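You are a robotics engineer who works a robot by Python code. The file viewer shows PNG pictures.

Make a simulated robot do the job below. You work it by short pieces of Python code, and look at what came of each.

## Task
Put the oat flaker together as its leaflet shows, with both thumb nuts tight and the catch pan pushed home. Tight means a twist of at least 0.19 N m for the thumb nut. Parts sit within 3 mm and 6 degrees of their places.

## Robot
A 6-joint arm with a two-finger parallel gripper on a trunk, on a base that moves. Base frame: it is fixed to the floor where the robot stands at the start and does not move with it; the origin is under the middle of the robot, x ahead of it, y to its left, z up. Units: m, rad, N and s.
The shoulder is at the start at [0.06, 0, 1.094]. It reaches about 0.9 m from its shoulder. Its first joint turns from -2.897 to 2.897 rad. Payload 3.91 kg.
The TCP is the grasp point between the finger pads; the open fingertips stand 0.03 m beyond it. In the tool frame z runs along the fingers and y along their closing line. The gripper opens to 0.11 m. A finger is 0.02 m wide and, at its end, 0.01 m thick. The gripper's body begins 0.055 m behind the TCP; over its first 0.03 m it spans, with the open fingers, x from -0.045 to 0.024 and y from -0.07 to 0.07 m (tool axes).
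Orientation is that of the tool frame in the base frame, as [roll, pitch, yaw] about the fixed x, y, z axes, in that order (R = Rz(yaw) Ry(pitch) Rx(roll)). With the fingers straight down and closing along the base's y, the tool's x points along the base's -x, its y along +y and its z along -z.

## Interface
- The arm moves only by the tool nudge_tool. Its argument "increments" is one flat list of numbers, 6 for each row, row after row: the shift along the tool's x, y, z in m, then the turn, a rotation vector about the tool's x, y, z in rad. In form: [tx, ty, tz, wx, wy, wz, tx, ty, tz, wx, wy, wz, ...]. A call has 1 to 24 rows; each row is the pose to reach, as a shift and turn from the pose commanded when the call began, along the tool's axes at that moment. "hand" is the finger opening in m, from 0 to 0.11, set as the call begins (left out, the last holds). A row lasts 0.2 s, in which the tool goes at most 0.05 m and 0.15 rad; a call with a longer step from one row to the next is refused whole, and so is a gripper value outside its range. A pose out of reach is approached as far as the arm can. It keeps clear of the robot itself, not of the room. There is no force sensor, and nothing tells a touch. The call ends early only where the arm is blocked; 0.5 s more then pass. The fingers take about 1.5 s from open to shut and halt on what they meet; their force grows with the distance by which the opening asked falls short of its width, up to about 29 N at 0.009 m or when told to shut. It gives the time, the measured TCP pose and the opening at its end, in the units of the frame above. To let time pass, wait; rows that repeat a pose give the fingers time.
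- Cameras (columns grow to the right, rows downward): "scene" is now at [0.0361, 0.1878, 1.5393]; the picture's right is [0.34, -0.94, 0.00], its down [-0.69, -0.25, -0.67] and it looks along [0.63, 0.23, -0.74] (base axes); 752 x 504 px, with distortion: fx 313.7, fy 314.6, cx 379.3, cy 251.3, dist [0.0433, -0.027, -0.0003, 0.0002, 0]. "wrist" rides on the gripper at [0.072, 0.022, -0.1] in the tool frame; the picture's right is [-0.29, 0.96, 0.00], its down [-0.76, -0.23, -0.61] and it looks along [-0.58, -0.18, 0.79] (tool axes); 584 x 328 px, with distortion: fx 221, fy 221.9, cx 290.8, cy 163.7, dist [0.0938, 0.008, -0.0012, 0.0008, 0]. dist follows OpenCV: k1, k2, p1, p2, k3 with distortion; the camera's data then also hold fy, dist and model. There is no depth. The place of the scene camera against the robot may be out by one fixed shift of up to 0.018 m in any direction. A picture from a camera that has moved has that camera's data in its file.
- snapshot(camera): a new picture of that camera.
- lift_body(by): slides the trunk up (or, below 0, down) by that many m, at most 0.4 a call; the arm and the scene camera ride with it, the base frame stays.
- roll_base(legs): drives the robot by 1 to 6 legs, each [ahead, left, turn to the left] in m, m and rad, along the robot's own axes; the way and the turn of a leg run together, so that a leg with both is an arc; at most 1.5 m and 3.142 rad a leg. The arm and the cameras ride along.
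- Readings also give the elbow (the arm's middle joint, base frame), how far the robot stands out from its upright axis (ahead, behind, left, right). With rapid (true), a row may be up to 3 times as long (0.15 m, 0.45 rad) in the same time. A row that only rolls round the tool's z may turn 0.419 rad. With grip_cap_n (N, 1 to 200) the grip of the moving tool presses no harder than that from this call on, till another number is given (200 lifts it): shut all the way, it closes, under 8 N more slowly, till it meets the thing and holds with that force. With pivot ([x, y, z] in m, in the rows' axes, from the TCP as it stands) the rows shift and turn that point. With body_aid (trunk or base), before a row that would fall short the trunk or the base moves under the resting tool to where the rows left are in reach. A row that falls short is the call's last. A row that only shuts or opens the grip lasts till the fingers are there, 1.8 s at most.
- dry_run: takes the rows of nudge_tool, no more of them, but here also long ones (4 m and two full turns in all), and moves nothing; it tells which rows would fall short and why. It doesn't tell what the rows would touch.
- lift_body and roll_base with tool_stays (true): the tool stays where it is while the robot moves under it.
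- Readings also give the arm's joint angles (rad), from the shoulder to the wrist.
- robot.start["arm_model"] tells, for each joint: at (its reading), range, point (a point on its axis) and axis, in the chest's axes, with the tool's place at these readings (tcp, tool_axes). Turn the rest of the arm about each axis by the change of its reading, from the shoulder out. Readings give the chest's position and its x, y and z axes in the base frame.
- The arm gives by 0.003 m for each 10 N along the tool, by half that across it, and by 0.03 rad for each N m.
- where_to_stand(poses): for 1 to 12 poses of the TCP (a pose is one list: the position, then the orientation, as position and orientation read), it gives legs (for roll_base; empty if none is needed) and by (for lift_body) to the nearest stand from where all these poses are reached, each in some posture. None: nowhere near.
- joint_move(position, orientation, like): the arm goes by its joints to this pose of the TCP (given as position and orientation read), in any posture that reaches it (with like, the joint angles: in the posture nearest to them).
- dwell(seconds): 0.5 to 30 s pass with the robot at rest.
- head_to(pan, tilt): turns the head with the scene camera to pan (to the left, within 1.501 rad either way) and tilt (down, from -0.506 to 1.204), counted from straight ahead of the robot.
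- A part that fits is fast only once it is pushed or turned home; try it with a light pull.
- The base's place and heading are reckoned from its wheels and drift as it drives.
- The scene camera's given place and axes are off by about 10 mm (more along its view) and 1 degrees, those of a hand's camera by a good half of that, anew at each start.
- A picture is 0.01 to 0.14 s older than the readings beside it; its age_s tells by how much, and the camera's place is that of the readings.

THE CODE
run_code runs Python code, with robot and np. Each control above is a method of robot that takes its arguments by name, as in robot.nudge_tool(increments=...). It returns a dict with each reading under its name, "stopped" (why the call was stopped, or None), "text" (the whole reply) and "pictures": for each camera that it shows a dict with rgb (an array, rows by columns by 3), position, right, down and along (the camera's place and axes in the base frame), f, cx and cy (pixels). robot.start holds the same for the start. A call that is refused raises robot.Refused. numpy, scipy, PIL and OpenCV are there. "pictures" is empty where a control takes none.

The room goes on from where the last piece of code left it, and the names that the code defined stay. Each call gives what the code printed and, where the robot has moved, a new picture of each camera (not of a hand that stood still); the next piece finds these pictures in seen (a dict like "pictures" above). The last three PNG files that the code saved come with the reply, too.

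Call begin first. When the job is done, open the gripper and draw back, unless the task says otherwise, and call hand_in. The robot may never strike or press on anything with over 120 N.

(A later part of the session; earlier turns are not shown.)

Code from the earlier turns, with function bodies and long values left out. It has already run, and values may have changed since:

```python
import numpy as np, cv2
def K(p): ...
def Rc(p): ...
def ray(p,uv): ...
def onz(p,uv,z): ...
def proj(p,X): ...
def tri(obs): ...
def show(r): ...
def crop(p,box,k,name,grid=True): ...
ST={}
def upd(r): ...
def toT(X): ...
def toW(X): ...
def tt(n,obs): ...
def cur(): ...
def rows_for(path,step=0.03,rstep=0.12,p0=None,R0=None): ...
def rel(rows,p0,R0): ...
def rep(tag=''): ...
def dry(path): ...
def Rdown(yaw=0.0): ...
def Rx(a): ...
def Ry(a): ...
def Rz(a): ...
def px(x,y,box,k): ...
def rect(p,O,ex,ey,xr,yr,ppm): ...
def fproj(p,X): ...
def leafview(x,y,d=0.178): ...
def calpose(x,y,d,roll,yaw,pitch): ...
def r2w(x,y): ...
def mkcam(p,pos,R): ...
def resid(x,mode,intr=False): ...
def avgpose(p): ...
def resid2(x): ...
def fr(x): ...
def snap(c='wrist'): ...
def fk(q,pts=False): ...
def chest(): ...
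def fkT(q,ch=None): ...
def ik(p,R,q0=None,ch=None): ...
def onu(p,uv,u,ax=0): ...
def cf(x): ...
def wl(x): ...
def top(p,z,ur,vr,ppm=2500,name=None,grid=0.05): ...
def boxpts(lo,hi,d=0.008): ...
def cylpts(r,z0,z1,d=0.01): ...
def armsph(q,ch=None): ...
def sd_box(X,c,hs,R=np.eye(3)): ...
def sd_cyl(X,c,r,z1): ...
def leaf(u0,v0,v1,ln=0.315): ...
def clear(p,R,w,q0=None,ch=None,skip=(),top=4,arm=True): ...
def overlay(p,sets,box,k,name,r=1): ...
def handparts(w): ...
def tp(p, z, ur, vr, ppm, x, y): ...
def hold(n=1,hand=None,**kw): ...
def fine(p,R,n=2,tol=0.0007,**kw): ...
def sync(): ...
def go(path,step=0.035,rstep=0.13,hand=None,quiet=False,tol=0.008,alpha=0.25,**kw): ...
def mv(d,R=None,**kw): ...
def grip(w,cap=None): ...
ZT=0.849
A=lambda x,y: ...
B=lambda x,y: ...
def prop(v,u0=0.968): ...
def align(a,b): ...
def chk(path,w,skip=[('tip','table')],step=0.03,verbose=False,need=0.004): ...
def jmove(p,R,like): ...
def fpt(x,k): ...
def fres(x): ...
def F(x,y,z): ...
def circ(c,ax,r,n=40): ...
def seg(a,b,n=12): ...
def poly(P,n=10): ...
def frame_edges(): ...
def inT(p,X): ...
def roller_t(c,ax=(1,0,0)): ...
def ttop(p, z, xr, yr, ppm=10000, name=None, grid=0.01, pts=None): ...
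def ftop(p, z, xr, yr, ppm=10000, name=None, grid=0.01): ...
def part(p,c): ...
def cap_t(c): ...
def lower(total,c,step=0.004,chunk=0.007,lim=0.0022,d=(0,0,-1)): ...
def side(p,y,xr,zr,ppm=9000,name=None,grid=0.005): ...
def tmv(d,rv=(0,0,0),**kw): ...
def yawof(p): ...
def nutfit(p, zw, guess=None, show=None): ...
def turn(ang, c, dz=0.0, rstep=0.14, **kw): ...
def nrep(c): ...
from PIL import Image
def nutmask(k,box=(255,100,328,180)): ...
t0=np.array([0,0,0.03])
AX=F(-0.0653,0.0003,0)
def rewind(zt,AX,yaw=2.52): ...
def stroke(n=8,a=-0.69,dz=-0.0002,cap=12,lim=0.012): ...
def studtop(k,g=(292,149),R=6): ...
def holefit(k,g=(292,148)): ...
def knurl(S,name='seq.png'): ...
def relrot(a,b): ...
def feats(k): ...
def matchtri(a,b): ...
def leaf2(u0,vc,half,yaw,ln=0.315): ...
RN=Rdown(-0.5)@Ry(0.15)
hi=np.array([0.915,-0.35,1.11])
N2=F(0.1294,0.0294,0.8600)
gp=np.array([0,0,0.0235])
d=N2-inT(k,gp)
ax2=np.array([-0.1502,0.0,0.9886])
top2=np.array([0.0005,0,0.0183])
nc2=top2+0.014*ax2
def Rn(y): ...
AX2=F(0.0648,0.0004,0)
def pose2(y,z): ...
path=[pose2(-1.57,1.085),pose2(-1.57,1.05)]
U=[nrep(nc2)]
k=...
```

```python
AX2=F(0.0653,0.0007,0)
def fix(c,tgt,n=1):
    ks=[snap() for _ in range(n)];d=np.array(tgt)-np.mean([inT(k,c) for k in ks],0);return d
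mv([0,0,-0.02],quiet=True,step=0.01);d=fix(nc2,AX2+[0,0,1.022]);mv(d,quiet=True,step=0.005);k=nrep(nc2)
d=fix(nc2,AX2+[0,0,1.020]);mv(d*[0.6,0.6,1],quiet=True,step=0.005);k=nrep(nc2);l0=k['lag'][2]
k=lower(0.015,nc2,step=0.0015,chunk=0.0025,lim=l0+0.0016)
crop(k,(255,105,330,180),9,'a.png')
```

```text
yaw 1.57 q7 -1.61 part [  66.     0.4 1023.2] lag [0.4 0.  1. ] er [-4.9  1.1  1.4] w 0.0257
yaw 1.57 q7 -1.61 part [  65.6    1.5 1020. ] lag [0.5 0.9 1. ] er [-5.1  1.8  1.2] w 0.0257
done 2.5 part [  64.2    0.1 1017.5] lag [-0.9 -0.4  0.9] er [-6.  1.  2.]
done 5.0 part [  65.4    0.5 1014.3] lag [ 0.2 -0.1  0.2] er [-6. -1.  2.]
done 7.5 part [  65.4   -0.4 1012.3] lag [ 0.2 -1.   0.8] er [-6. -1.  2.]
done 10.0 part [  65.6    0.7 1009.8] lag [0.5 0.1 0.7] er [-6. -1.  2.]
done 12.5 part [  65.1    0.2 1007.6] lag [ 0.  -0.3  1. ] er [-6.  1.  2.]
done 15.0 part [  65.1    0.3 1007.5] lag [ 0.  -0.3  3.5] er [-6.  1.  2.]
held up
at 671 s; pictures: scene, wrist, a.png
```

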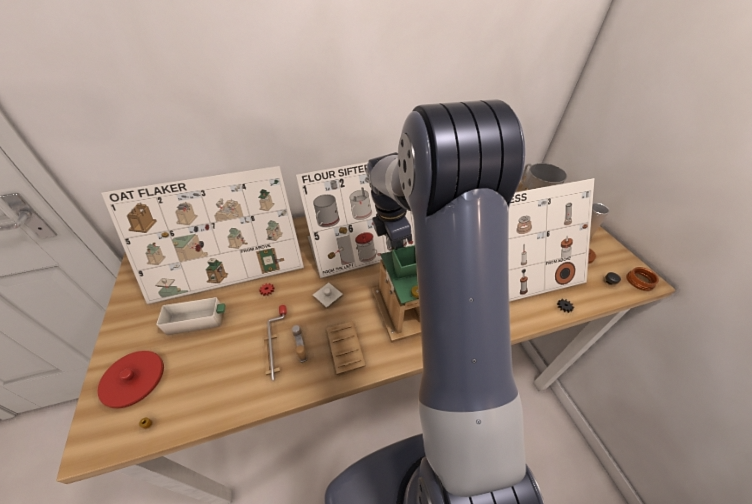

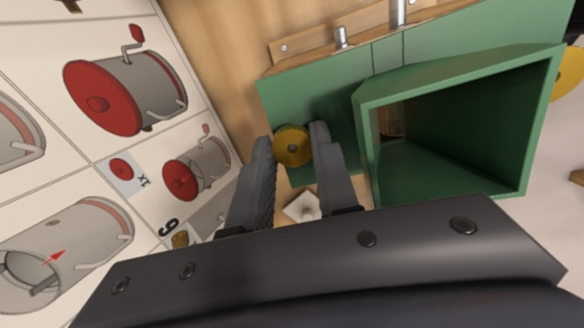

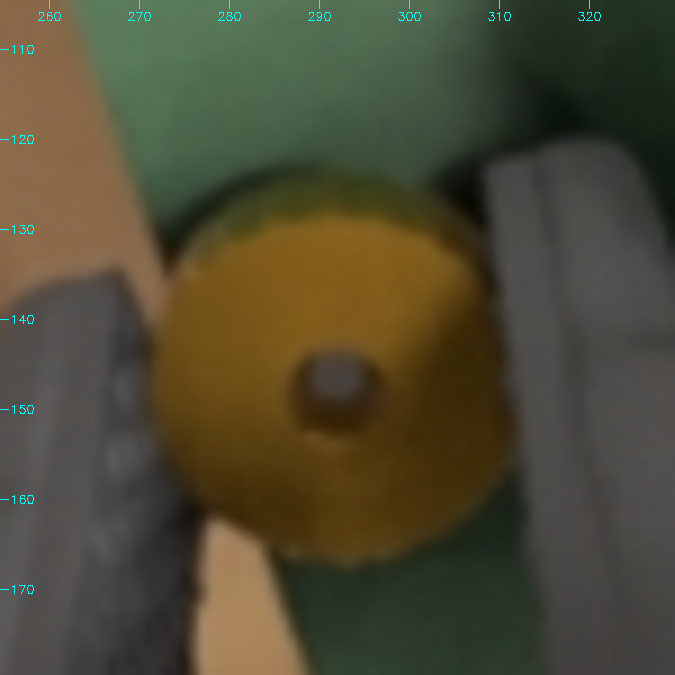

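```python
mv([0,0,0.002],quiet=True);grip(0.031);mv([0,0,0.016],quiet=True,step=0.008)
p=AX2+[0,0,1.028+0.03];go((p,Rdown(1.57)),alpha=0);k=nrep(t0)
def stroke2(n=4,a=-1.38,dz=-0.0002,cap=12):
    grip(0.0,cap=cap);S=[nrep(t0)]
    for i in range(n):
        turn(a,t0,dz=dz);k=nrep(t0);S.append(k)
        if abs(k['lag'][2]-S[0]['lag'][2])>0.004: print('resist');break
    print([(holefit(s)[1]-holefit(s)[0])[1].round(2) for s in S]);return S
turn(0.95,t0);k=snap();d=AX2-inT(k,t0);mv([d[0],d[1],1.0115-inT(k,t0)[2]],quiet=True,step=0.006);k=nrep(t0)
S1=stroke2(dz=-0.0004)
k=rewind(1.0105,AX2);S2=stroke2()
Image.fromarray(np.vstack([np.hstack([crop(s,(262,108,320,172),5,None) for s in S_]) for S_ in (S1,S2)])).save('seq.png')
```

```text
grip 0.0316 None
e(mm)[-1.6  1.  -0.6] er(mrad)[-6  4  1] t 674.5 p [ 0.8314 -0.3785  1.0574] z [-0.004 -0.006 -1.   ] y [-1.     0.     0.004] w 0.0316 q [ 0.18  0.72  0.    1.3  -0.    1.12 -1.75] 
yaw 1.57 q7 -1.75 part [  64.1    0.6 1027.7] lag [-1.1  0.1 -0.3] er [-5.7  2.7 -0.1] w 0.0316
yaw 2.52 q7 -2.70 part [  65.7    1.2 1011. ] lag [-0.6 -0.  -0.2] er [-4.8  1.2  0.9] w 0.0316
grip 0.0259 None
yaw 2.52 q7 -2.71 part [  65.5    0.7 1011.3] lag [-0.9 -0.6  0.1] er [-1.9  2.9  2.5] w 0.0259
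yaw 1.14 q7 -1.32 part [  65.7    1.7 1011.2] lag [-0.7  0.5  0.3] er [-5.4  0.7 -1.6] w 0.0259
yaw -0.24 q7 0.06 part [  66.     0.6 1011.6] lag [-0.3 -0.7  1.1] er [-5.   4.  -2.7] w 0.0259
yaw -1.63 q7 1.44 part [  65.4    0.6 1010.3] lag [-1.  -0.6  0.3] er [-6.   0.8 -5.3] w 0.0262
yaw -3.00 q7 2.82 part [  65.2    0.1 1009.3] lag [-1.  -1.1 -0.3] er [-6.   6.8 -2.4] w 0.0262
[np.float64(-2.03), np.float64(-2.01), np.float64(-1.74), np.float64(-1.42), np.float64(-3.29)]
grip 0.0311 None
yaw 2.53 q7 -2.71 part [  65.1    0.2 1009.3] lag [-0.2 -0.1 -0.5] er [-0.7  2.3 -0.9] w 0.0311
grip 0.0264 None
yaw 2.53 q7 -2.71 part [  65.     0.8 1009.6] lag [-0.3  0.5 -0.2] er [-0.1  3.8 -1. ] w 0.0264
yaw 1.14 q7 -1.33 part [  65.     0.5 1009.4] lag [-0.4  0.1 -0.3] er [-0.2  0.2 -5.3] w 0.0264
yaw -0.24 q7 0.04 part [  66.1    0.3 1009.2] lag [ 0.7 -0.1 -0.2] er [ 2.5 -2.  -2.9] w 0.0264
yaw -1.62 q7 1.43 part [  65.4    0.4 1009. ] lag [-0.   0.3 -0.2] er [-5.3 -0.7 -2.6] w 0.0264
yaw -3.00 q7 2.81 part [  65.    -0.3 1009.2] lag [-0.4 -0.5  0.1] er [-4.6  1.3 -7.2] w 0.0264
[np.float64(-1.07), np.float64(-1.57), np.float64(-1.23), np.float64(-1.19), np.float64(-0.61)]
at 712 s; pictures: scene, wrist, seq.png
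```

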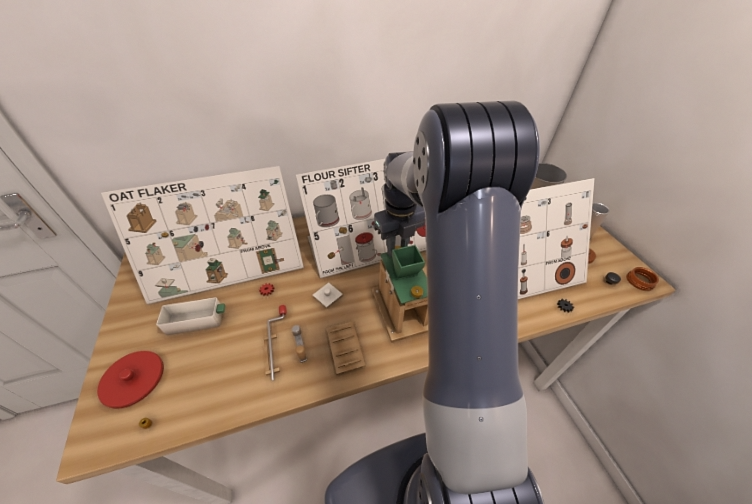

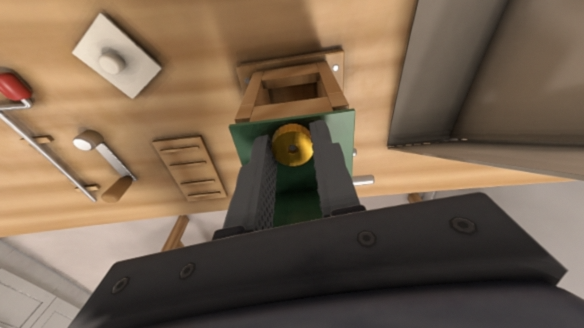

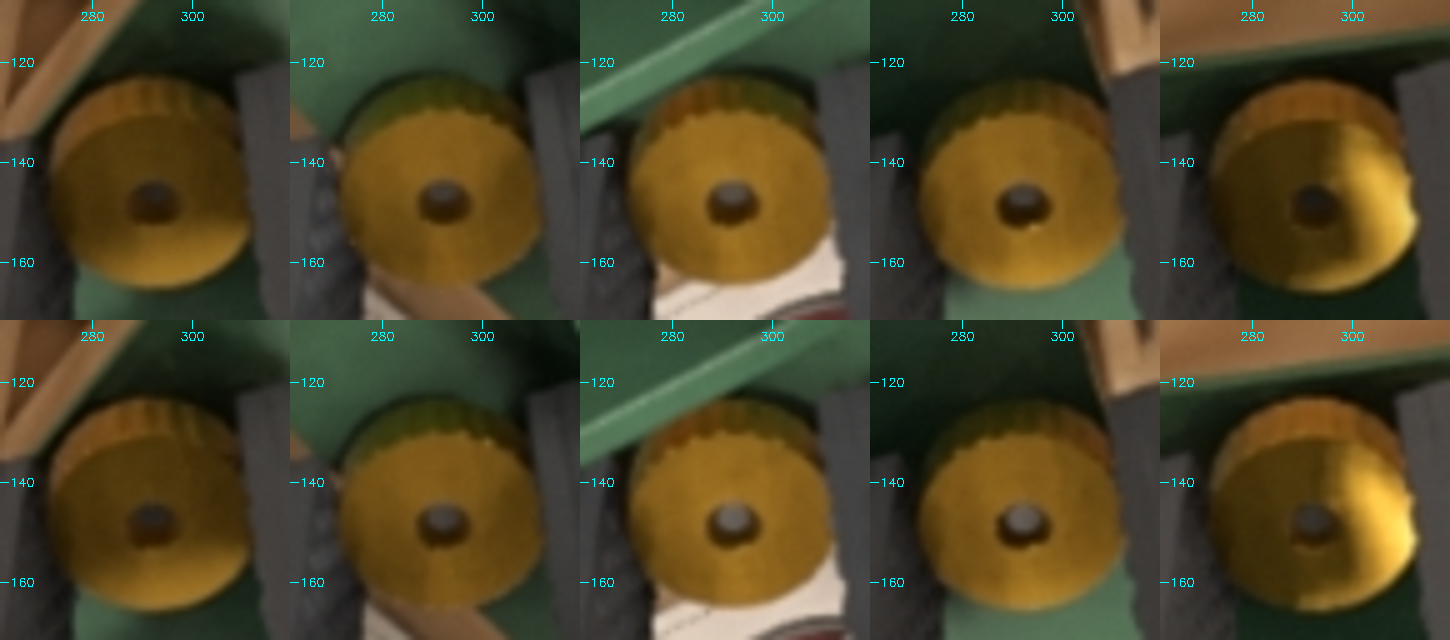

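```python
SS=[]
for zt in (1.0095,1.0085,1.008,1.0075):
    k=rewind(zt,AX2);SS.append(stroke2(dz=-0.00012))
Image.fromarray(np.vstack([np.hstack([crop(s,(262,115,320,168),5,None,grid=False) for s in (S_+S_)[:5]]) for S_ in SS])).save('seq.png')
```

```text
grip 0.0314 None
yaw 2.52 q7 -2.72 part [  64.9   -0.7 1010.2] lag [-1.4 -0.5  0. ] er [-0.6  1.8 -2.7] w 0.0314
grip 0.0258 None
yaw 2.53 q7 -2.71 part [  67.     0.4 1009.2] lag [ 0.7  0.6 -0.9] er [-1.   3.5 -0.6] w 0.0258
yaw 1.14 q7 -1.32 part [  65.7   -0.4 1009.5] lag [-0.6  0.  -0.6] er [-5.4  0.1 -9.3] w 0.0258
yaw -0.23 q7 0.05 part [  64.9    0.6 1008.8] lag [-1.2  0.8 -1.2] er [-0.7  8.9 -1.3] w 0.0256
yaw -1.62 q7 1.43 part [  66.1    1.4 1009.2] lag [-0.1  1.5 -0.6] er [ 1.4  3.6 -6.9] w 0.0256
yaw -3.00 q7 2.81 part [  66.7    0.4 1008.6] lag [ 0.3  0.6 -1. ] er [-0.9  0.  -7.8] w 0.0256
[np.float64(-0.31), np.float64(-0.71), np.float64(-0.63), np.float64(-0.61), np.float64(-0.18)]
grip 0.0307 None
yaw 2.52 q7 -2.70 part [  66.3    0.6 1007.9] lag [ 0.7 -0.5 -0.6] er [-3.9 -1.4 -6.3] w 0.0307
grip 0.0267 None
yaw 2.52 q7 -2.71 part [  65.4    0.1 1008.6] lag [-0.1 -1.1  0. ] er [-3.7  0.5 -4. ] w 0.0267
yaw 1.14 q7 -1.33 part [  65.4   -0.3 1008.7] lag [-0.1 -1.6  0.2] er [-0.9  2.5 -4.5] w 0.0267
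yaw -0.24 q7 0.05 part [  66.1   -0.6 1008.4] lag [ 0.7 -1.8  0.1] er [-3.4  4.7 -2.7] w 0.0267
yaw -1.62 q7 1.43 part [  65.8    0.2 1008.7] lag [ 0.2 -1.   0.5] er [-2.2 -0.2 -5.2] w 0.0267
yaw -3.00 q7 2.81 part [  66.    -0.5 1008.3] lag [ 0.5 -1.6  0.3] er [-3.9  2.7 -4.3] w 0.0267
[np.float64(-0.15), np.float64(-0.42), np.float64(-0.24), np.float64(-0.14), np.float64(0.01)]
grip 0.0306 None
yaw 2.52 q7 -2.70 part [  65.3   -0.6 1009.2] lag [ 0.  -1.3  0. ] er [-2.7  3.4 -3.1] w 0.0306
grip 0.0259 None
yaw 2.52 q7 -2.70 part [  65.3   -0.3 1009.3] lag [-0.2 -0.9  0.2] er [-6.  -2.5 -2.4] w 0.0259
yaw 1.14 q7 -1.32 part [  66.2    0.4 1009.4] lag [ 0.9 -0.3  0.3] er [-2.8  2.8 -3.5] w 0.0259
yaw -0.24 q7 0.06 part [  66.5   -0.1 1009.5] lag [ 1.1 -0.8  0.6] er [-4.  -2.7 -0.1] w 0.0259
yaw -1.63 q7 1.44 part [  66.     1.1 1008.1] lag [ 0.6  0.4 -0.7] er [-3.7  0.9 -6.8] w 0.0259
yaw -3.01 q7 2.82 part [  66.1    0.3 1008.1] lag [ 0.9 -0.4 -0.5] er [-3.4  4.1 -5.4] w 0.0259
[np.float64(0.26), np.float64(0.18), np.float64(0.4), np.float64(0.27), np.float64(0.23)]
grip 0.0311 None
yaw 2.52 q7 -2.70 part [  66.     0.9 1007.2] lag [ 0.4 -0.2 -0.5] er [-5.3  1.3 -4.3] w 0.0311
grip 0.0263 None
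yaw 2.52 q7 -2.71 part [  65.6   -0.2 1007.3] lag [ 0.  -1.4 -0.4] er [-2.2  2.  -3.1] w 0.0263
yaw 1.14 q7 -1.32 part [  65.8    1.7 1007.8] lag [0.3 0.4 0.2] er [-2.2  4.1 -2.1] w 0.0264
yaw -0.24 q7 0.05 part [  65.6    0.8 1007. ] lag [-0.2 -0.5 -0.5] er [-1.6 -3.6 -1.7] w 0.0264
yaw -1.62 q7 1.43 part [  65.9    1.5 1007.2] lag [ 0.3  0.2 -0.2] er [-1.2  2.  -0.9] w 0.0259
yaw -3.00 q7 2.81 part [  65.7    0.  1007.5] lag [ 0.1 -1.1  0.2] er [-6.3  1.1 -0.8] w 0.0265
[np.float64(0.38), np.float64(0.25), np.float64(0.36), np.float64(0.39), np.float64(0.12)]
at 803 s; pictures: scene, wrist, seq.png
```

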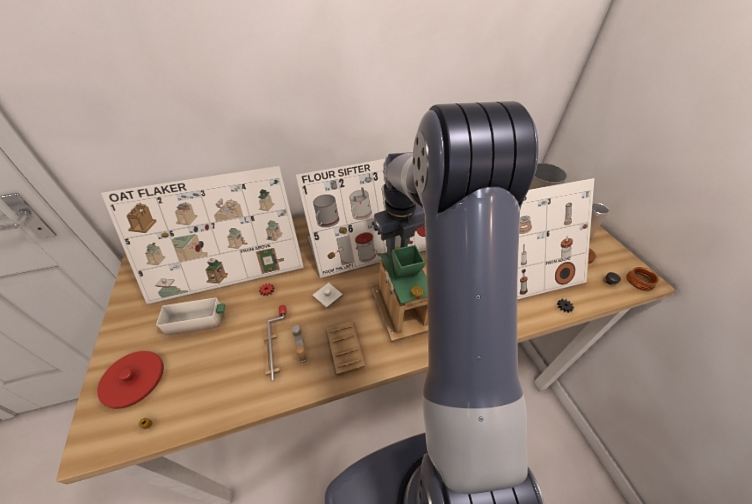

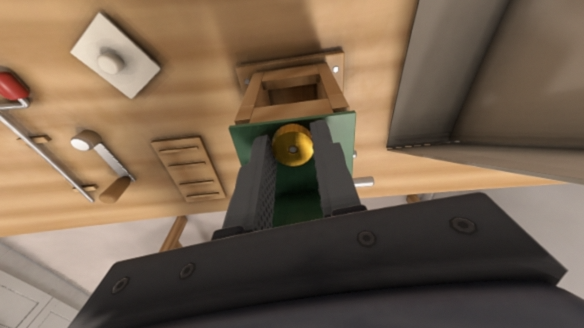

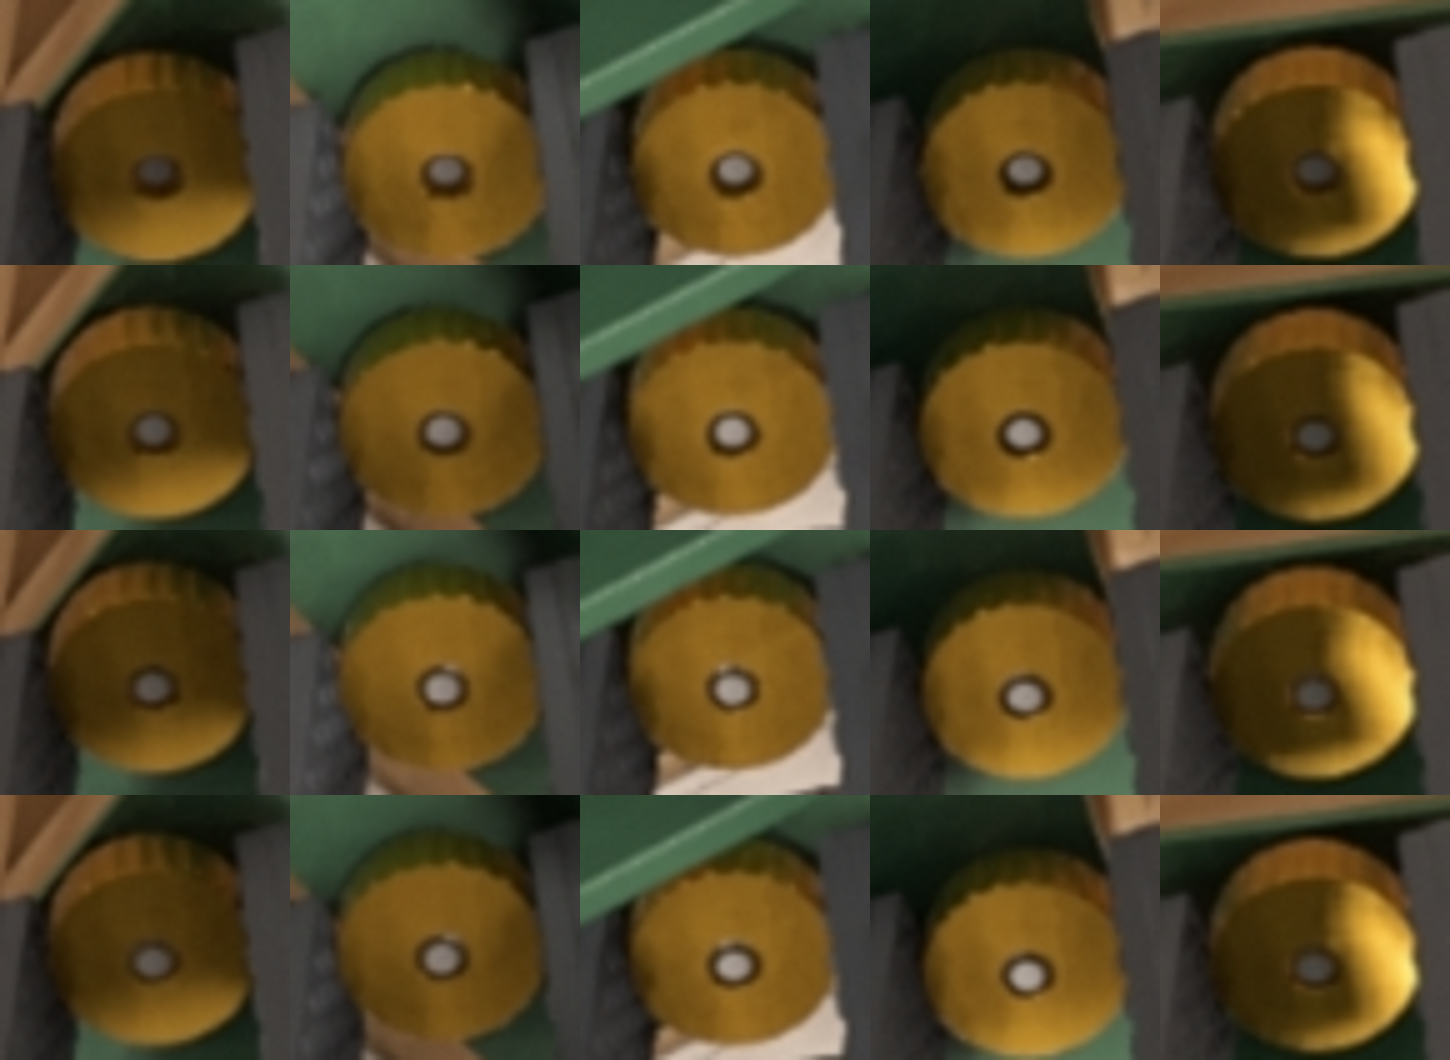

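```python
k=rewind(1.0075,AX2,yaw=1.5)
grip(0.0,cap=200);S=[nrep(t0)]
for i in range(11):
    turn(-0.095,t0);S.append(nrep(t0))
knurl(S,'k1.png')
a=snap();qa=ST['q'].copy();grip(0.031);b=snap();print(qa,ST['q']);print('spring back',relrot(a,b))
k=rewind(1.0075,AX2,yaw=1.4)
grip(0.0,cap=20);S=[nrep(t0)]
for i in range(9):
    turn(-0.087,t0);S.append(nrep(t0))
knurl(S,'k2.png')
a=snap();qa=ST['q'].copy();grip(0.031);b=snap();print(qa,ST['q']);print('spring back',relrot(a,b))
```

```text
grip 0.0314 None
yaw 1.50 q7 -1.68 part [  65.7    0.7 1007. ] lag [-0.7  0.1  0.1] er [-1.3  2.5 -4.5] w 0.0314
grip 0.0253 None
yaw 1.50 q7 -1.68 part [  65.6    0.4 1006.5] lag [-0.8 -0.2 -0.3] er [-0.8  4.3 -4.1] w 0.0253
yaw 1.41 q7 -1.59 part [  65.3    0.8 1006.5] lag [-1.1  0.3 -0.3] er [-3.8  3.7  2.5] w 0.0253
yaw 1.32 q7 -1.50 part [  65.2    0.4 1006.2] lag [-1.2 -0.1 -0.7] er [-3.6  5.   3.9] w 0.0253
yaw 1.22 q7 -1.41 part [  65.2    1.2 1006.5] lag [-1.2  0.7 -0.4] er [-2.5  3.5  6.8] w 0.0253
yaw 1.13 q7 -1.32 part [  65.5    1.1 1006.4] lag [-0.9  0.5 -0.4] er [-3.8  5.2 11.3] w 0.0253
yaw 1.04 q7 -1.22 part [  65.4    0.4 1006.3] lag [-1.  -0.1 -0.5] er [-5.2  3.5  7.4] w 0.0253
yaw 0.94 q7 -1.13 part [  65.5    1.3 1005.8] lag [-0.8  0.7 -1.1] er [-1.9  6.1  9.5] w 0.0253
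yaw 0.84 q7 -1.02 part [  66.2    0.1 1006.8] lag [-0.2 -0.5 -0. ] er [-2.7  4.8  2.8] w 0.0253
yaw 0.75 q7 -0.93 part [  65.6    0.8 1005.8] lag [-0.9  0.2 -1.1] er [-1.7  0.3  3.8] w 0.0254
yaw 0.65 q7 -0.83 part [  65.6    0.6 1006.3] lag [-0.8 -0.  -0.6] er [-0.7  1.8 -1.1] w 0.0254
yaw 0.56 q7 -0.74 part [  66.6    1.2 1006.2] lag [ 0.2  0.6 -0.6] er [-1.7  4.   5.9] w 0.0254
yaw 0.47 q7 -0.65 part [  66.     0.8 1006.6] lag [-0.5  0.2 -0.3] er [-1.6  1.8  8.4] w 0.0254
grip 0.0314 None
[ 0.187  0.752  0.     1.316 -0.003  1.075 -0.651] [ 0.185  0.75   0.     1.314 -0.005  1.079 -0.639]
spring back (array([ 5.05,  8.14, 28.55, -1.98,  3.89, -1.22]), 70, np.float64(3.62))
grip 0.0314 None
yaw 1.40 q7 -1.59 part [  64.6   -0.9 1005.5] lag [-0.4  0.  -0.4] er [-0.   3.8 -4.5] w 0.0314
grip 0.0261 None
yaw 1.40 q7 -1.59 part [  65.1   -1.  1005.9] lag [ 0.  -0.1 -0.1] er [-0.8  2.1 -4.1] w 0.0261
yaw 1.32 q7 -1.51 part [  64.2   -0.1 1006.6] lag [-0.8  0.8  0.7] er [-1.   2.5  7. ] w 0.026
yaw 1.23 q7 -1.42 part [  64.3   -0.5 1006.9] lag [-0.7  0.5  0.9] er [-1.1  3.3  1. ] w 0.026
yaw 1.14 q7 -1.33 part [  64.8   -0.9 1006.4] lag [-0.2  0.   0.5] er [-0.7  3.3 -1. ] w 0.026
yaw 1.06 q7 -1.24 part [  64.1   -0.9 1006.6] lag [-0.8 -0.   0.6] er [-0.7  4.2  0.9] w 0.0256
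yaw 0.97 q7 -1.16 part [  64.6   -0.4 1006.5] lag [-0.4  0.6  0.6] er [-1.7  3.3  5.5] w 0.0256
yaw 0.88 q7 -1.07 part [  64.4   -0.2 1006.4] lag [-0.6  0.8  0.5] er [-3.6  3.4  4. ] w 0.0262
yaw 0.80 q7 -0.99 part [  65.7   -0.5 1006.5] lag [0.7 0.5 0.6] er [-3.6  4.   8.2] w 0.0257
yaw 0.71 q7 -0.89 part [  65.    -0.5 1007. ] lag [0.1 0.5 1.1] er [-3.   4.7  0.5] w 0.0257
yaw 0.62 q7 -0.81 part [  64.7   -0.1 1006.7] lag [-0.5  0.8  0.8] er [-0.2 -1.3 -2.2] w 0.0261
grip 0.0308 None
[ 0.19   0.749  0.     1.323  0.     1.068 -0.808] [ 0.19   0.749  0.     1.321  0.     1.07  -0.808]
spring back (array([ 1.23,  7.54, 18.39, -0.19,  0.69, -0.77]), 82, np.float64(0.27))
at 834 s; pictures: scene, wrist, k1.png, k2.png
```

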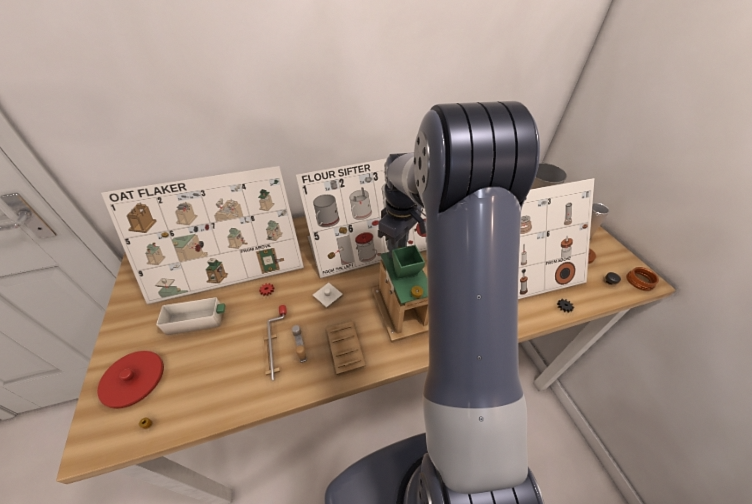

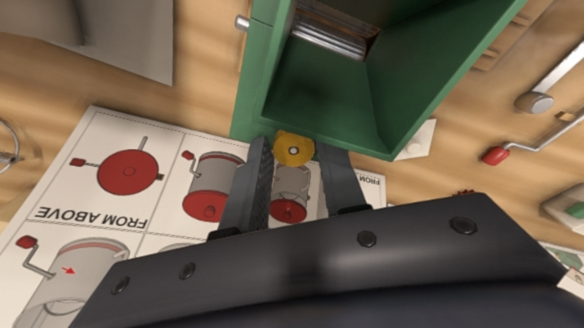

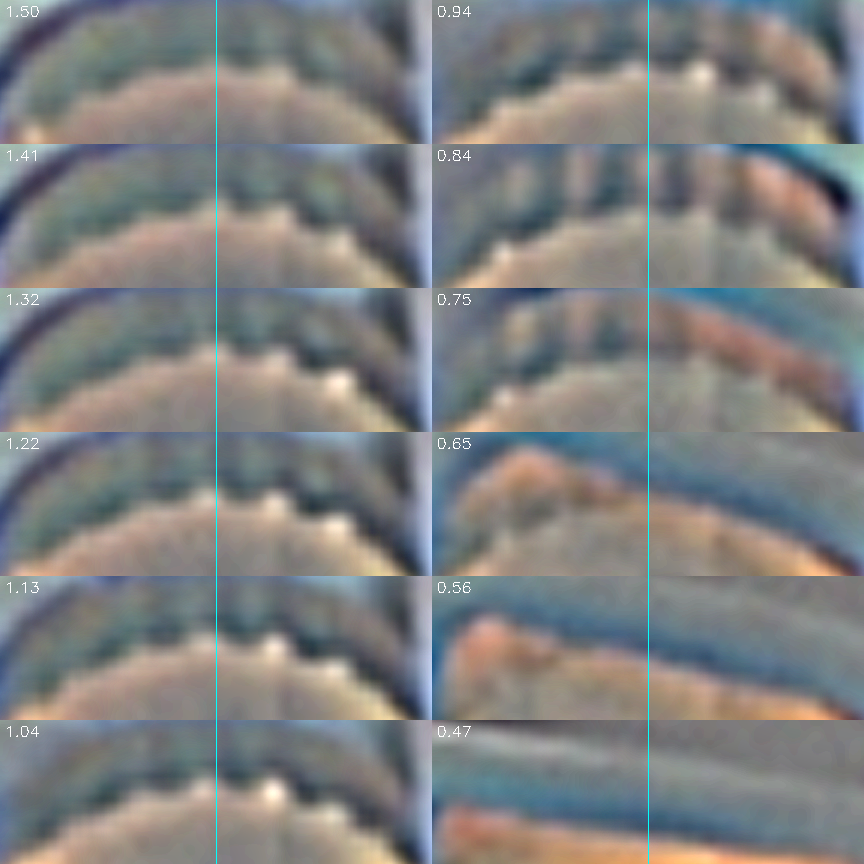

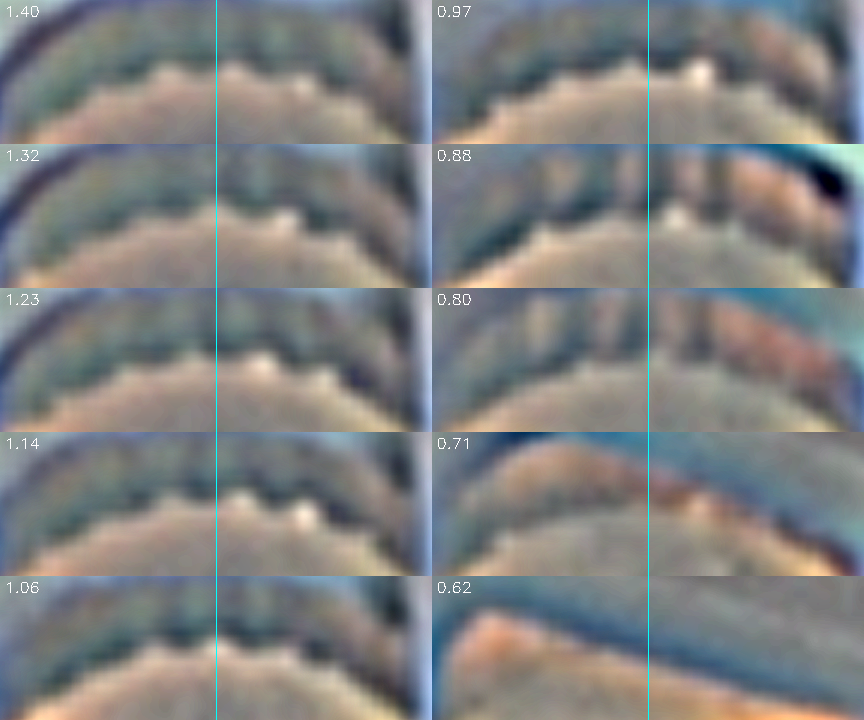

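```python
k=rewind(1.0075,AX2,yaw=1.7)
grip(0.0,cap=200);S=[nrep(t0)]
for i in range(9):
    turn(-0.087,t0);S.append(nrep(t0))
knurl(S,'k1.png')
a=snap();qa=ST['q'].copy();grip(0.031);b=snap();print(qa,ST['q']);print('spring back',relrot(a,b))
```

```text
grip 0.0308 None
yaw 1.70 q7 -1.88 part [  66.     0.5 1007. ] lag [-0.2  0.1  0.2] er [-3.8 -0.5 -3.2] w 0.0308
grip 0.0258 None
yaw 1.70 q7 -1.88 part [  65.5    0.6 1007.1] lag [-0.7  0.3  0.3] er [-4.1  1.2 -3.2] w 0.0258
yaw 1.62 q7 -1.80 part [  65.2    0.6 1007.8] lag [-0.9  0.2  1. ] er [-4.5  4.9  7.2] w 0.0257
yaw 1.54 q7 -1.72 part [  65.6    0.6 1007.6] lag [-0.5  0.2  0.9] er [-2.9  3.1  9.9] w 0.0253
yaw 1.45 q7 -1.63 part [  65.8    1.  1007.8] lag [-0.3  0.7  1. ] er [-4.9  3.9 10.8] w 0.0253
yaw 1.37 q7 -1.55 part [  65.8    0.8 1007.7] lag [-0.4  0.4  0.9] er [-3.6  2.3 11.4] w 0.0253
yaw 1.28 q7 -1.46 part [  65.2    0.9 1007.9] lag [-0.8  0.6  1.2] er [-5.9  5.7 13.4] w 0.0253
yaw 1.19 q7 -1.38 part [  65.6    1.6 1007.7] lag [-0.6  1.2  1. ] er [-0.8 -0.8  8.6] w 0.0258
yaw 1.10 q7 -1.29 part [  65.8    0.6 1007.8] lag [-0.4  0.2  1. ] er [-0.8  0.8  8.5] w 0.0258
yaw 1.02 q7 -1.20 part [  66.2    1.  1007.4] lag [0.1 0.6 0.7] er [-0.7  4.8 10.6] w 0.0262
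yaw 0.93 q7 -1.11 part [  66.4    2.  1007.9] lag [0.3 1.6 1.2] er [-1.7  3.1  6.4] w 0.0258
grip 0.0307 None
[ 0.185  0.75   0.     1.316 -0.003  1.075 -1.108] [ 0.187  0.75   0.     1.316 -0.003  1.077 -1.107]
spring back (array([ 0.88,  5.22,  4.85, -0.26,  0.72, -0.75]), 70, np.float64(2.27))
at 847 s; pictures: scene, wrist, k1.png
```

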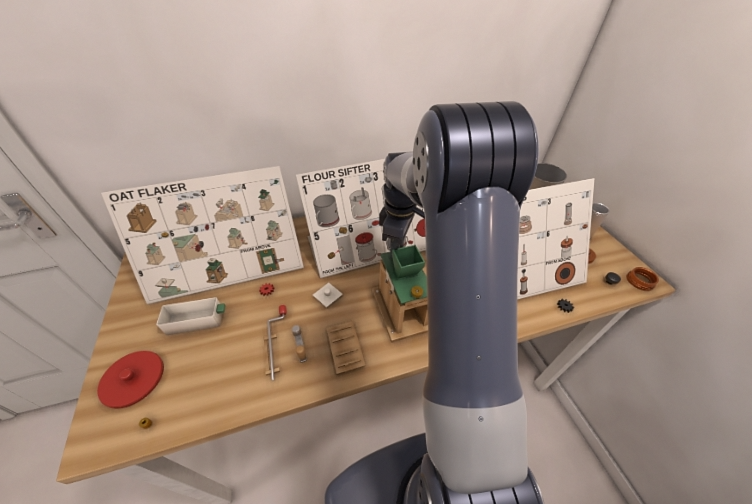

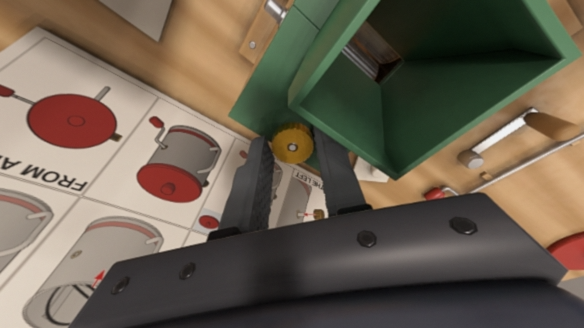

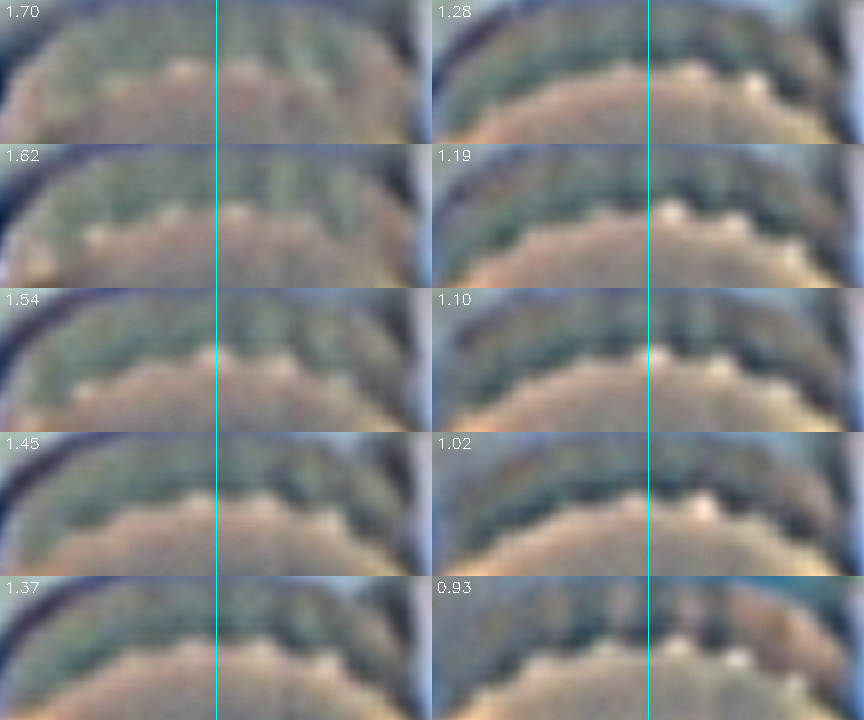

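```python
mv([0,0,0.075],quiet=True,step=0.015)
go((AX+[0,0,1.0075+0.03+0.075],Rdown(1.3)),alpha=0);mv([0,0,-0.06],quiet=True,step=0.02)
k=snap();d=AX-inT(k,t0);mv([d[0],d[1],0],quiet=True);mv([0,0,1.0075-inT(k,t0)[2]],quiet=True,step=0.006);k=nrep(t0)
grip(0.0,cap=200);S=[nrep(t0)]
for i in range(11):
    turn(-0.087,t0);S.append(nrep(t0))
knurl(S,'k1.png');grip(0.031);mv([0,0,0.075],quiet=True,step=0.015)
```

```text
e(mm)[ 0.8  1.  -0.1] er(mrad)[-1  2 -4] t 850.0 p [ 0.7032 -0.3783  1.1124] z [-0.002 -0.001 -1.   ] y [-0.962  0.272  0.002] w 0.0307 q [ 0.25  0.34  0.    1.7  -0.    1.1  -1.55] 
yaw 1.30 q7 -1.54 part [ -67.4    1.5 1008.3] lag [-0.7  0.1  0.9] er [-0.2  1.3 -3.4] w 0.0307
grip 0.0254 None
yaw 1.30 q7 -1.54 part [ -65.9    1.8 1007. ] lag [ 0.8  0.4 -0.4] er [-1.5  0.4 -3.8] w 0.0254
yaw 1.23 q7 -1.47 part [ -66.7    1.1 1007.1] lag [-0.1 -0.2 -0.3] er [-1.8 -1.  14.7] w 0.0255
yaw 1.14 q7 -1.38 part [ -66.4    0.9 1007.5] lag [ 0.1 -0.4  0.1] er [-3.2 -3.  11.5] w 0.0255
yaw 1.05 q7 -1.29 part [ -66.3    0.8 1007.9] lag [ 0.2 -0.5  0.5] er [-3.1 -3.8 11.9] w 0.0255
yaw 0.97 q7 -1.21 part [ -66.     1.1 1007.3] lag [ 0.6 -0.1 -0.1] er [-4.3 -3.2 13.1] w 0.0254
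yaw 0.87 q7 -1.12 part [ -65.3    0.4 1007.9] lag [ 1.2 -0.9  0.5] er [-4.6 -3.9  7.8] w 0.026
yaw 0.79 q7 -1.04 part [ -65.3    0.9 1007.5] lag [ 1.2 -0.5  0.1] er [ 0.  -4.3  7.8] w 0.0261
yaw 0.70 q7 -0.94 part [ -65.8    0.9 1007.7] lag [ 0.8 -0.4  0.3] er [-2.1 -2.5  5.9] w 0.0261
yaw 0.61 q7 -0.85 part [ -64.4    1.4 1006.7] lag [ 2.2  0.2 -0.7] er [-5.1 -1.8  2.8] w 0.0254
yaw 0.52 q7 -0.77 part [ -64.3    1.2 1006.7] lag [ 2.2 -0.1 -0.7] er [-3.  -2.8  5.2] w 0.0252
yaw 0.45 q7 -0.69 part [ -63.8    1.  1006.7] lag [ 2.8 -0.3 -0.7] er [-4.5 -0.2 15.1] w 0.0252
yaw 0.36 q7 -0.61 part [ -64.3    0.5 1007.1] lag [ 2.1 -0.8 -0.3] er [-3.1 -5.5 17.1] w 0.0256
grip 0.0315 None
at 863 s; pictures: scene, wrist, k1.png
```

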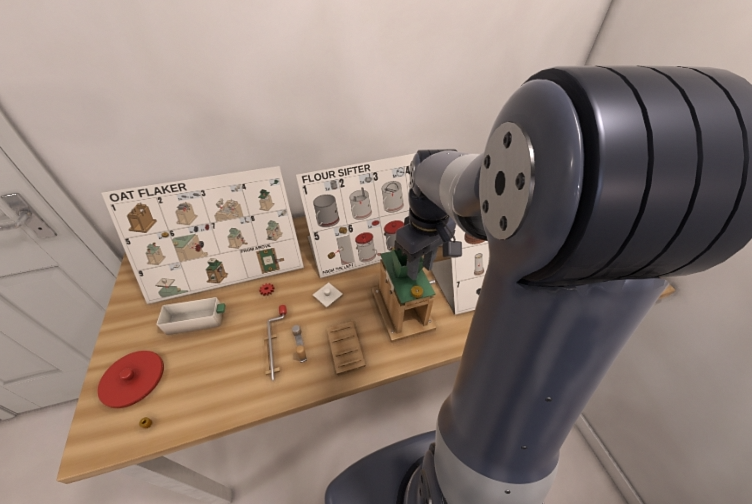

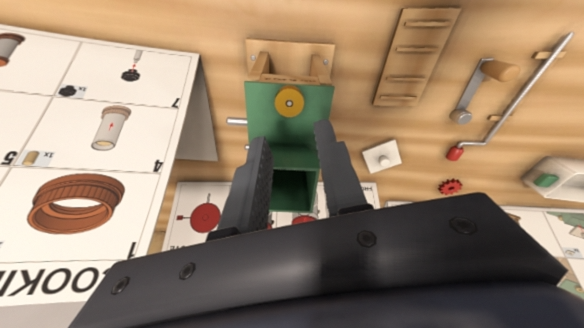

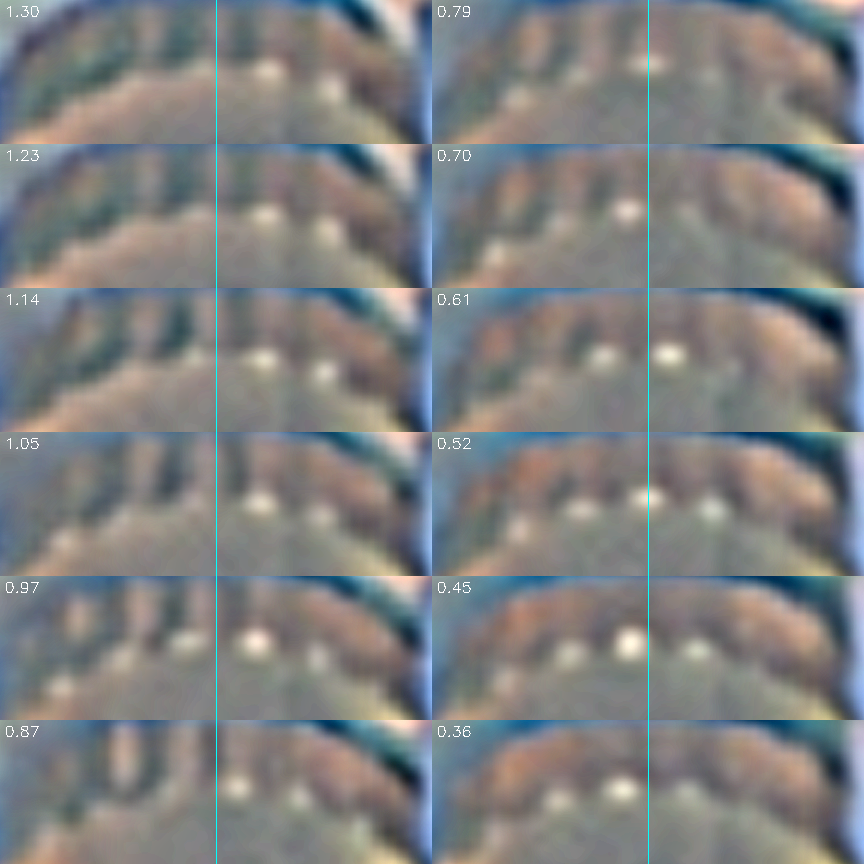

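```python
RG=np.array([0.945,-0.03,ZT+0.01])
R=Rdown(0.0);path=[(np.array([0.72,-0.3,1.13]),Rdown(0.6)),(np.array([0.86,-0.05,1.08]),R),(np.array([0.915,-0.045,0.95]),R)]
chk(path,0.06,need=0.015);go(path,hand=0.06);G1=snap();print(fproj(G1,RG))
top(G1,ZT+0.01,(0.91,0.98),(-0.065,0.005),12000,'a.png')
R=Ry(-0.55)@Rdown(0);path=[(np.array([0.9,-0.03,1.0]),Rdown(0)),(np.array([0.975,0.04,1.005]),R)]
chk(path,0.1,need=0.012);go(path,hand=0.1);L1=snap()
crop(L1,(100,0,500,220),3,'b.png')
```

```text
worst ([(0.027, 'tip', 'hopper'), (0.05, 'fing', 'hopper')], array([ 0.707, -0.352,  1.118]), array([ 0.18,  0.33,  0.  ,  1.7 ,  0.  ,  1.12, -0.61])) end q [-0.39  1.19  0.    0.76  0.    1.19  0.39]
e(mm)[ 1.  -0.4 -1.8] er(mrad)[-2 -1  1] t 866.8 p [ 0.916  -0.0454  0.9482] z [ 0.001 -0.002 -1.   ] y [-0.001  1.    -0.002] w 0.0596 q [-0.39  1.19  0.    0.76 -0.    1.19  0.39] 
[[316.1969 127.9967]]
worst ([(0.06, 'tip', 'oat'), (0.08, 'fing', 'oat')], array([0.975, 0.04 , 1.005]), array([-0.55,  1.14,  0.  ,  0.78, -0.4 ,  0.78,  0.77])) end q [-0.55  1.14  0.    0.78 -0.4   0.78  0.77]
e(mm)[-0.2  1.5  0. ] er(mrad)[-1  2  3] t 868.7 p [0.9748 0.0415 1.005 ] z [ 0.521  0.    -0.854] y [-0.003  1.    -0.001] w 0.0995 q [-0.55  1.14  0.    0.78 -0.39  0.78  0.76]
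at 869 s; pictures: scene, wrist, a.png, b.png
```

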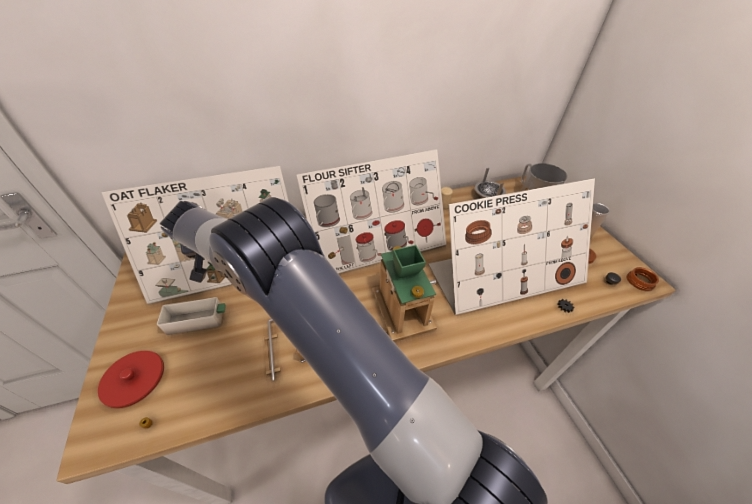

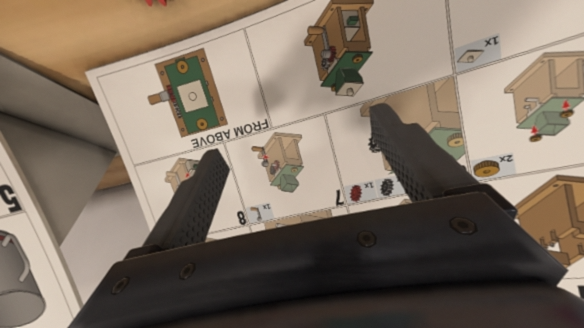

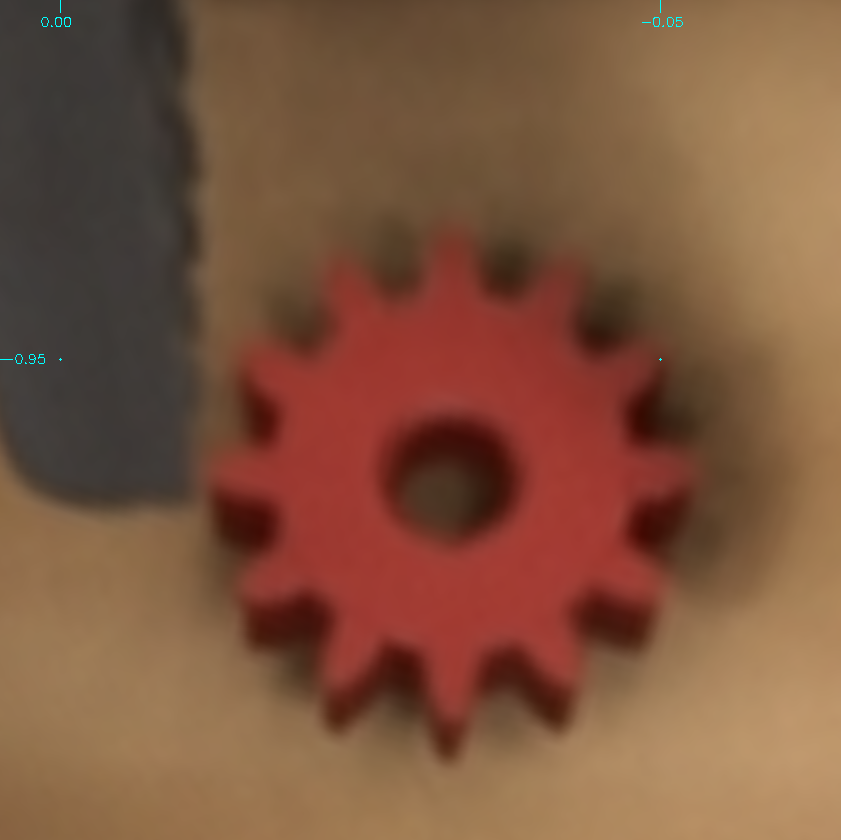

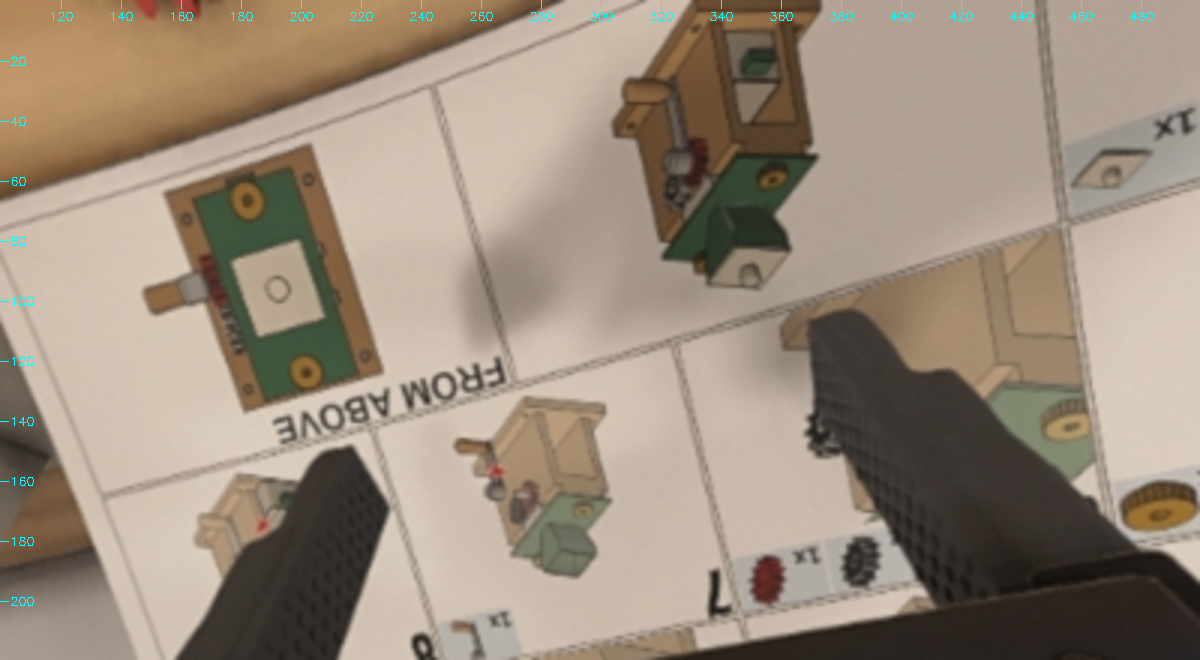

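```python
R=Ry(-0.75)@Rdown(0)
Rl=Ry(np.radians(30))
def lview(k,vr,sr,name,ppm=6000):
    im=rect(k,np.array([0.99,0,ZT]),np.array([0,-1.,0]),Rl[:,2],(-vr[1],-vr[0]),sr,ppm);Image.fromarray(im).save(name)
path=[(np.array([1.035,0.085,1.05]),R)];chk(path,0.11,need=0.012);go(path,hand=0.11);L2=snap();lview(L2,(0.03,0.19),(0.08,0.22),'a.png')
path=[(np.array([1.035,-0.06,1.05]),R)];chk(path,0.11,need=0.012);go(path);L3=snap();lview(L3,(-0.15,0.06),(0.07,0.22),'b.png')
path=[(np.array([1.0,0.0,0.98]),R)];chk(path,0.11,need=0.012);go(path);L4=snap();lview(L4,(-0.13,0.10),(0.0,0.13),'c.png')
```

```text
worst ([(0.03, 'tip', 'oat'), (0.053, 'fing', 'oat')], array([1.035, 0.085, 1.05 ]), array([-0.58,  1.29,  0.  ,  0.41, -0.52,  0.85,  0.81])) end q [-0.58  1.29  0.    0.41 -0.52  0.85  0.81]
e(mm)[-1.2  0.2  2.4] er(mrad)[ 0  3 -3] t 869.8 p [1.0338 0.0852 1.0524] z [ 0.679 -0.002 -0.734] y [0.003 1.    0.   ] w 0.11 q [-0.58  1.28  0.    0.41 -0.52  0.86  0.81] 
worst ([(0.03, 'tip', 'oat'), (0.053, 'fing', 'oat')], array([1.035, 0.056, 1.05 ]), array([-0.55,  1.22,  0.  ,  0.55, -0.53,  0.77,  0.82])) end q [-0.38  1.05  0.    0.89 -0.51  0.54  0.73]
e(mm)[-0.2 -0.4 -1.4] er(mrad)[3 1 0] t 871.2 p [ 1.0348 -0.0604  1.0486] z [ 0.681  0.002 -0.732] y [0.    1.    0.003] w 0.11 q [-0.38  1.05  0.    0.89 -0.51  0.54  0.73] 
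worst ([(0.025, 'tip', 'oat'), (0.048, 'fing', 'oat')], array([1.  , 0.  , 0.98]), array([-0.5 ,  1.14,  0.  ,  0.94, -0.76,  0.49,  1.07])) end q [-0.5   1.14  0.    0.94 -0.76  0.49  1.07]
e(mm)[-0.4 -0.4 -0.8] er(mrad)[ 3  1 -1] t 872.2 p [ 0.9996 -0.0004  0.9792] z [ 0.681  0.001 -0.732] y [0.001 1.    0.003] w 0.11 q [-0.5   1.14  0.    0.94 -0.76  0.49  1.07]
at 872 s; pictures: scene, wrist, a.png, b.png, c.png
```

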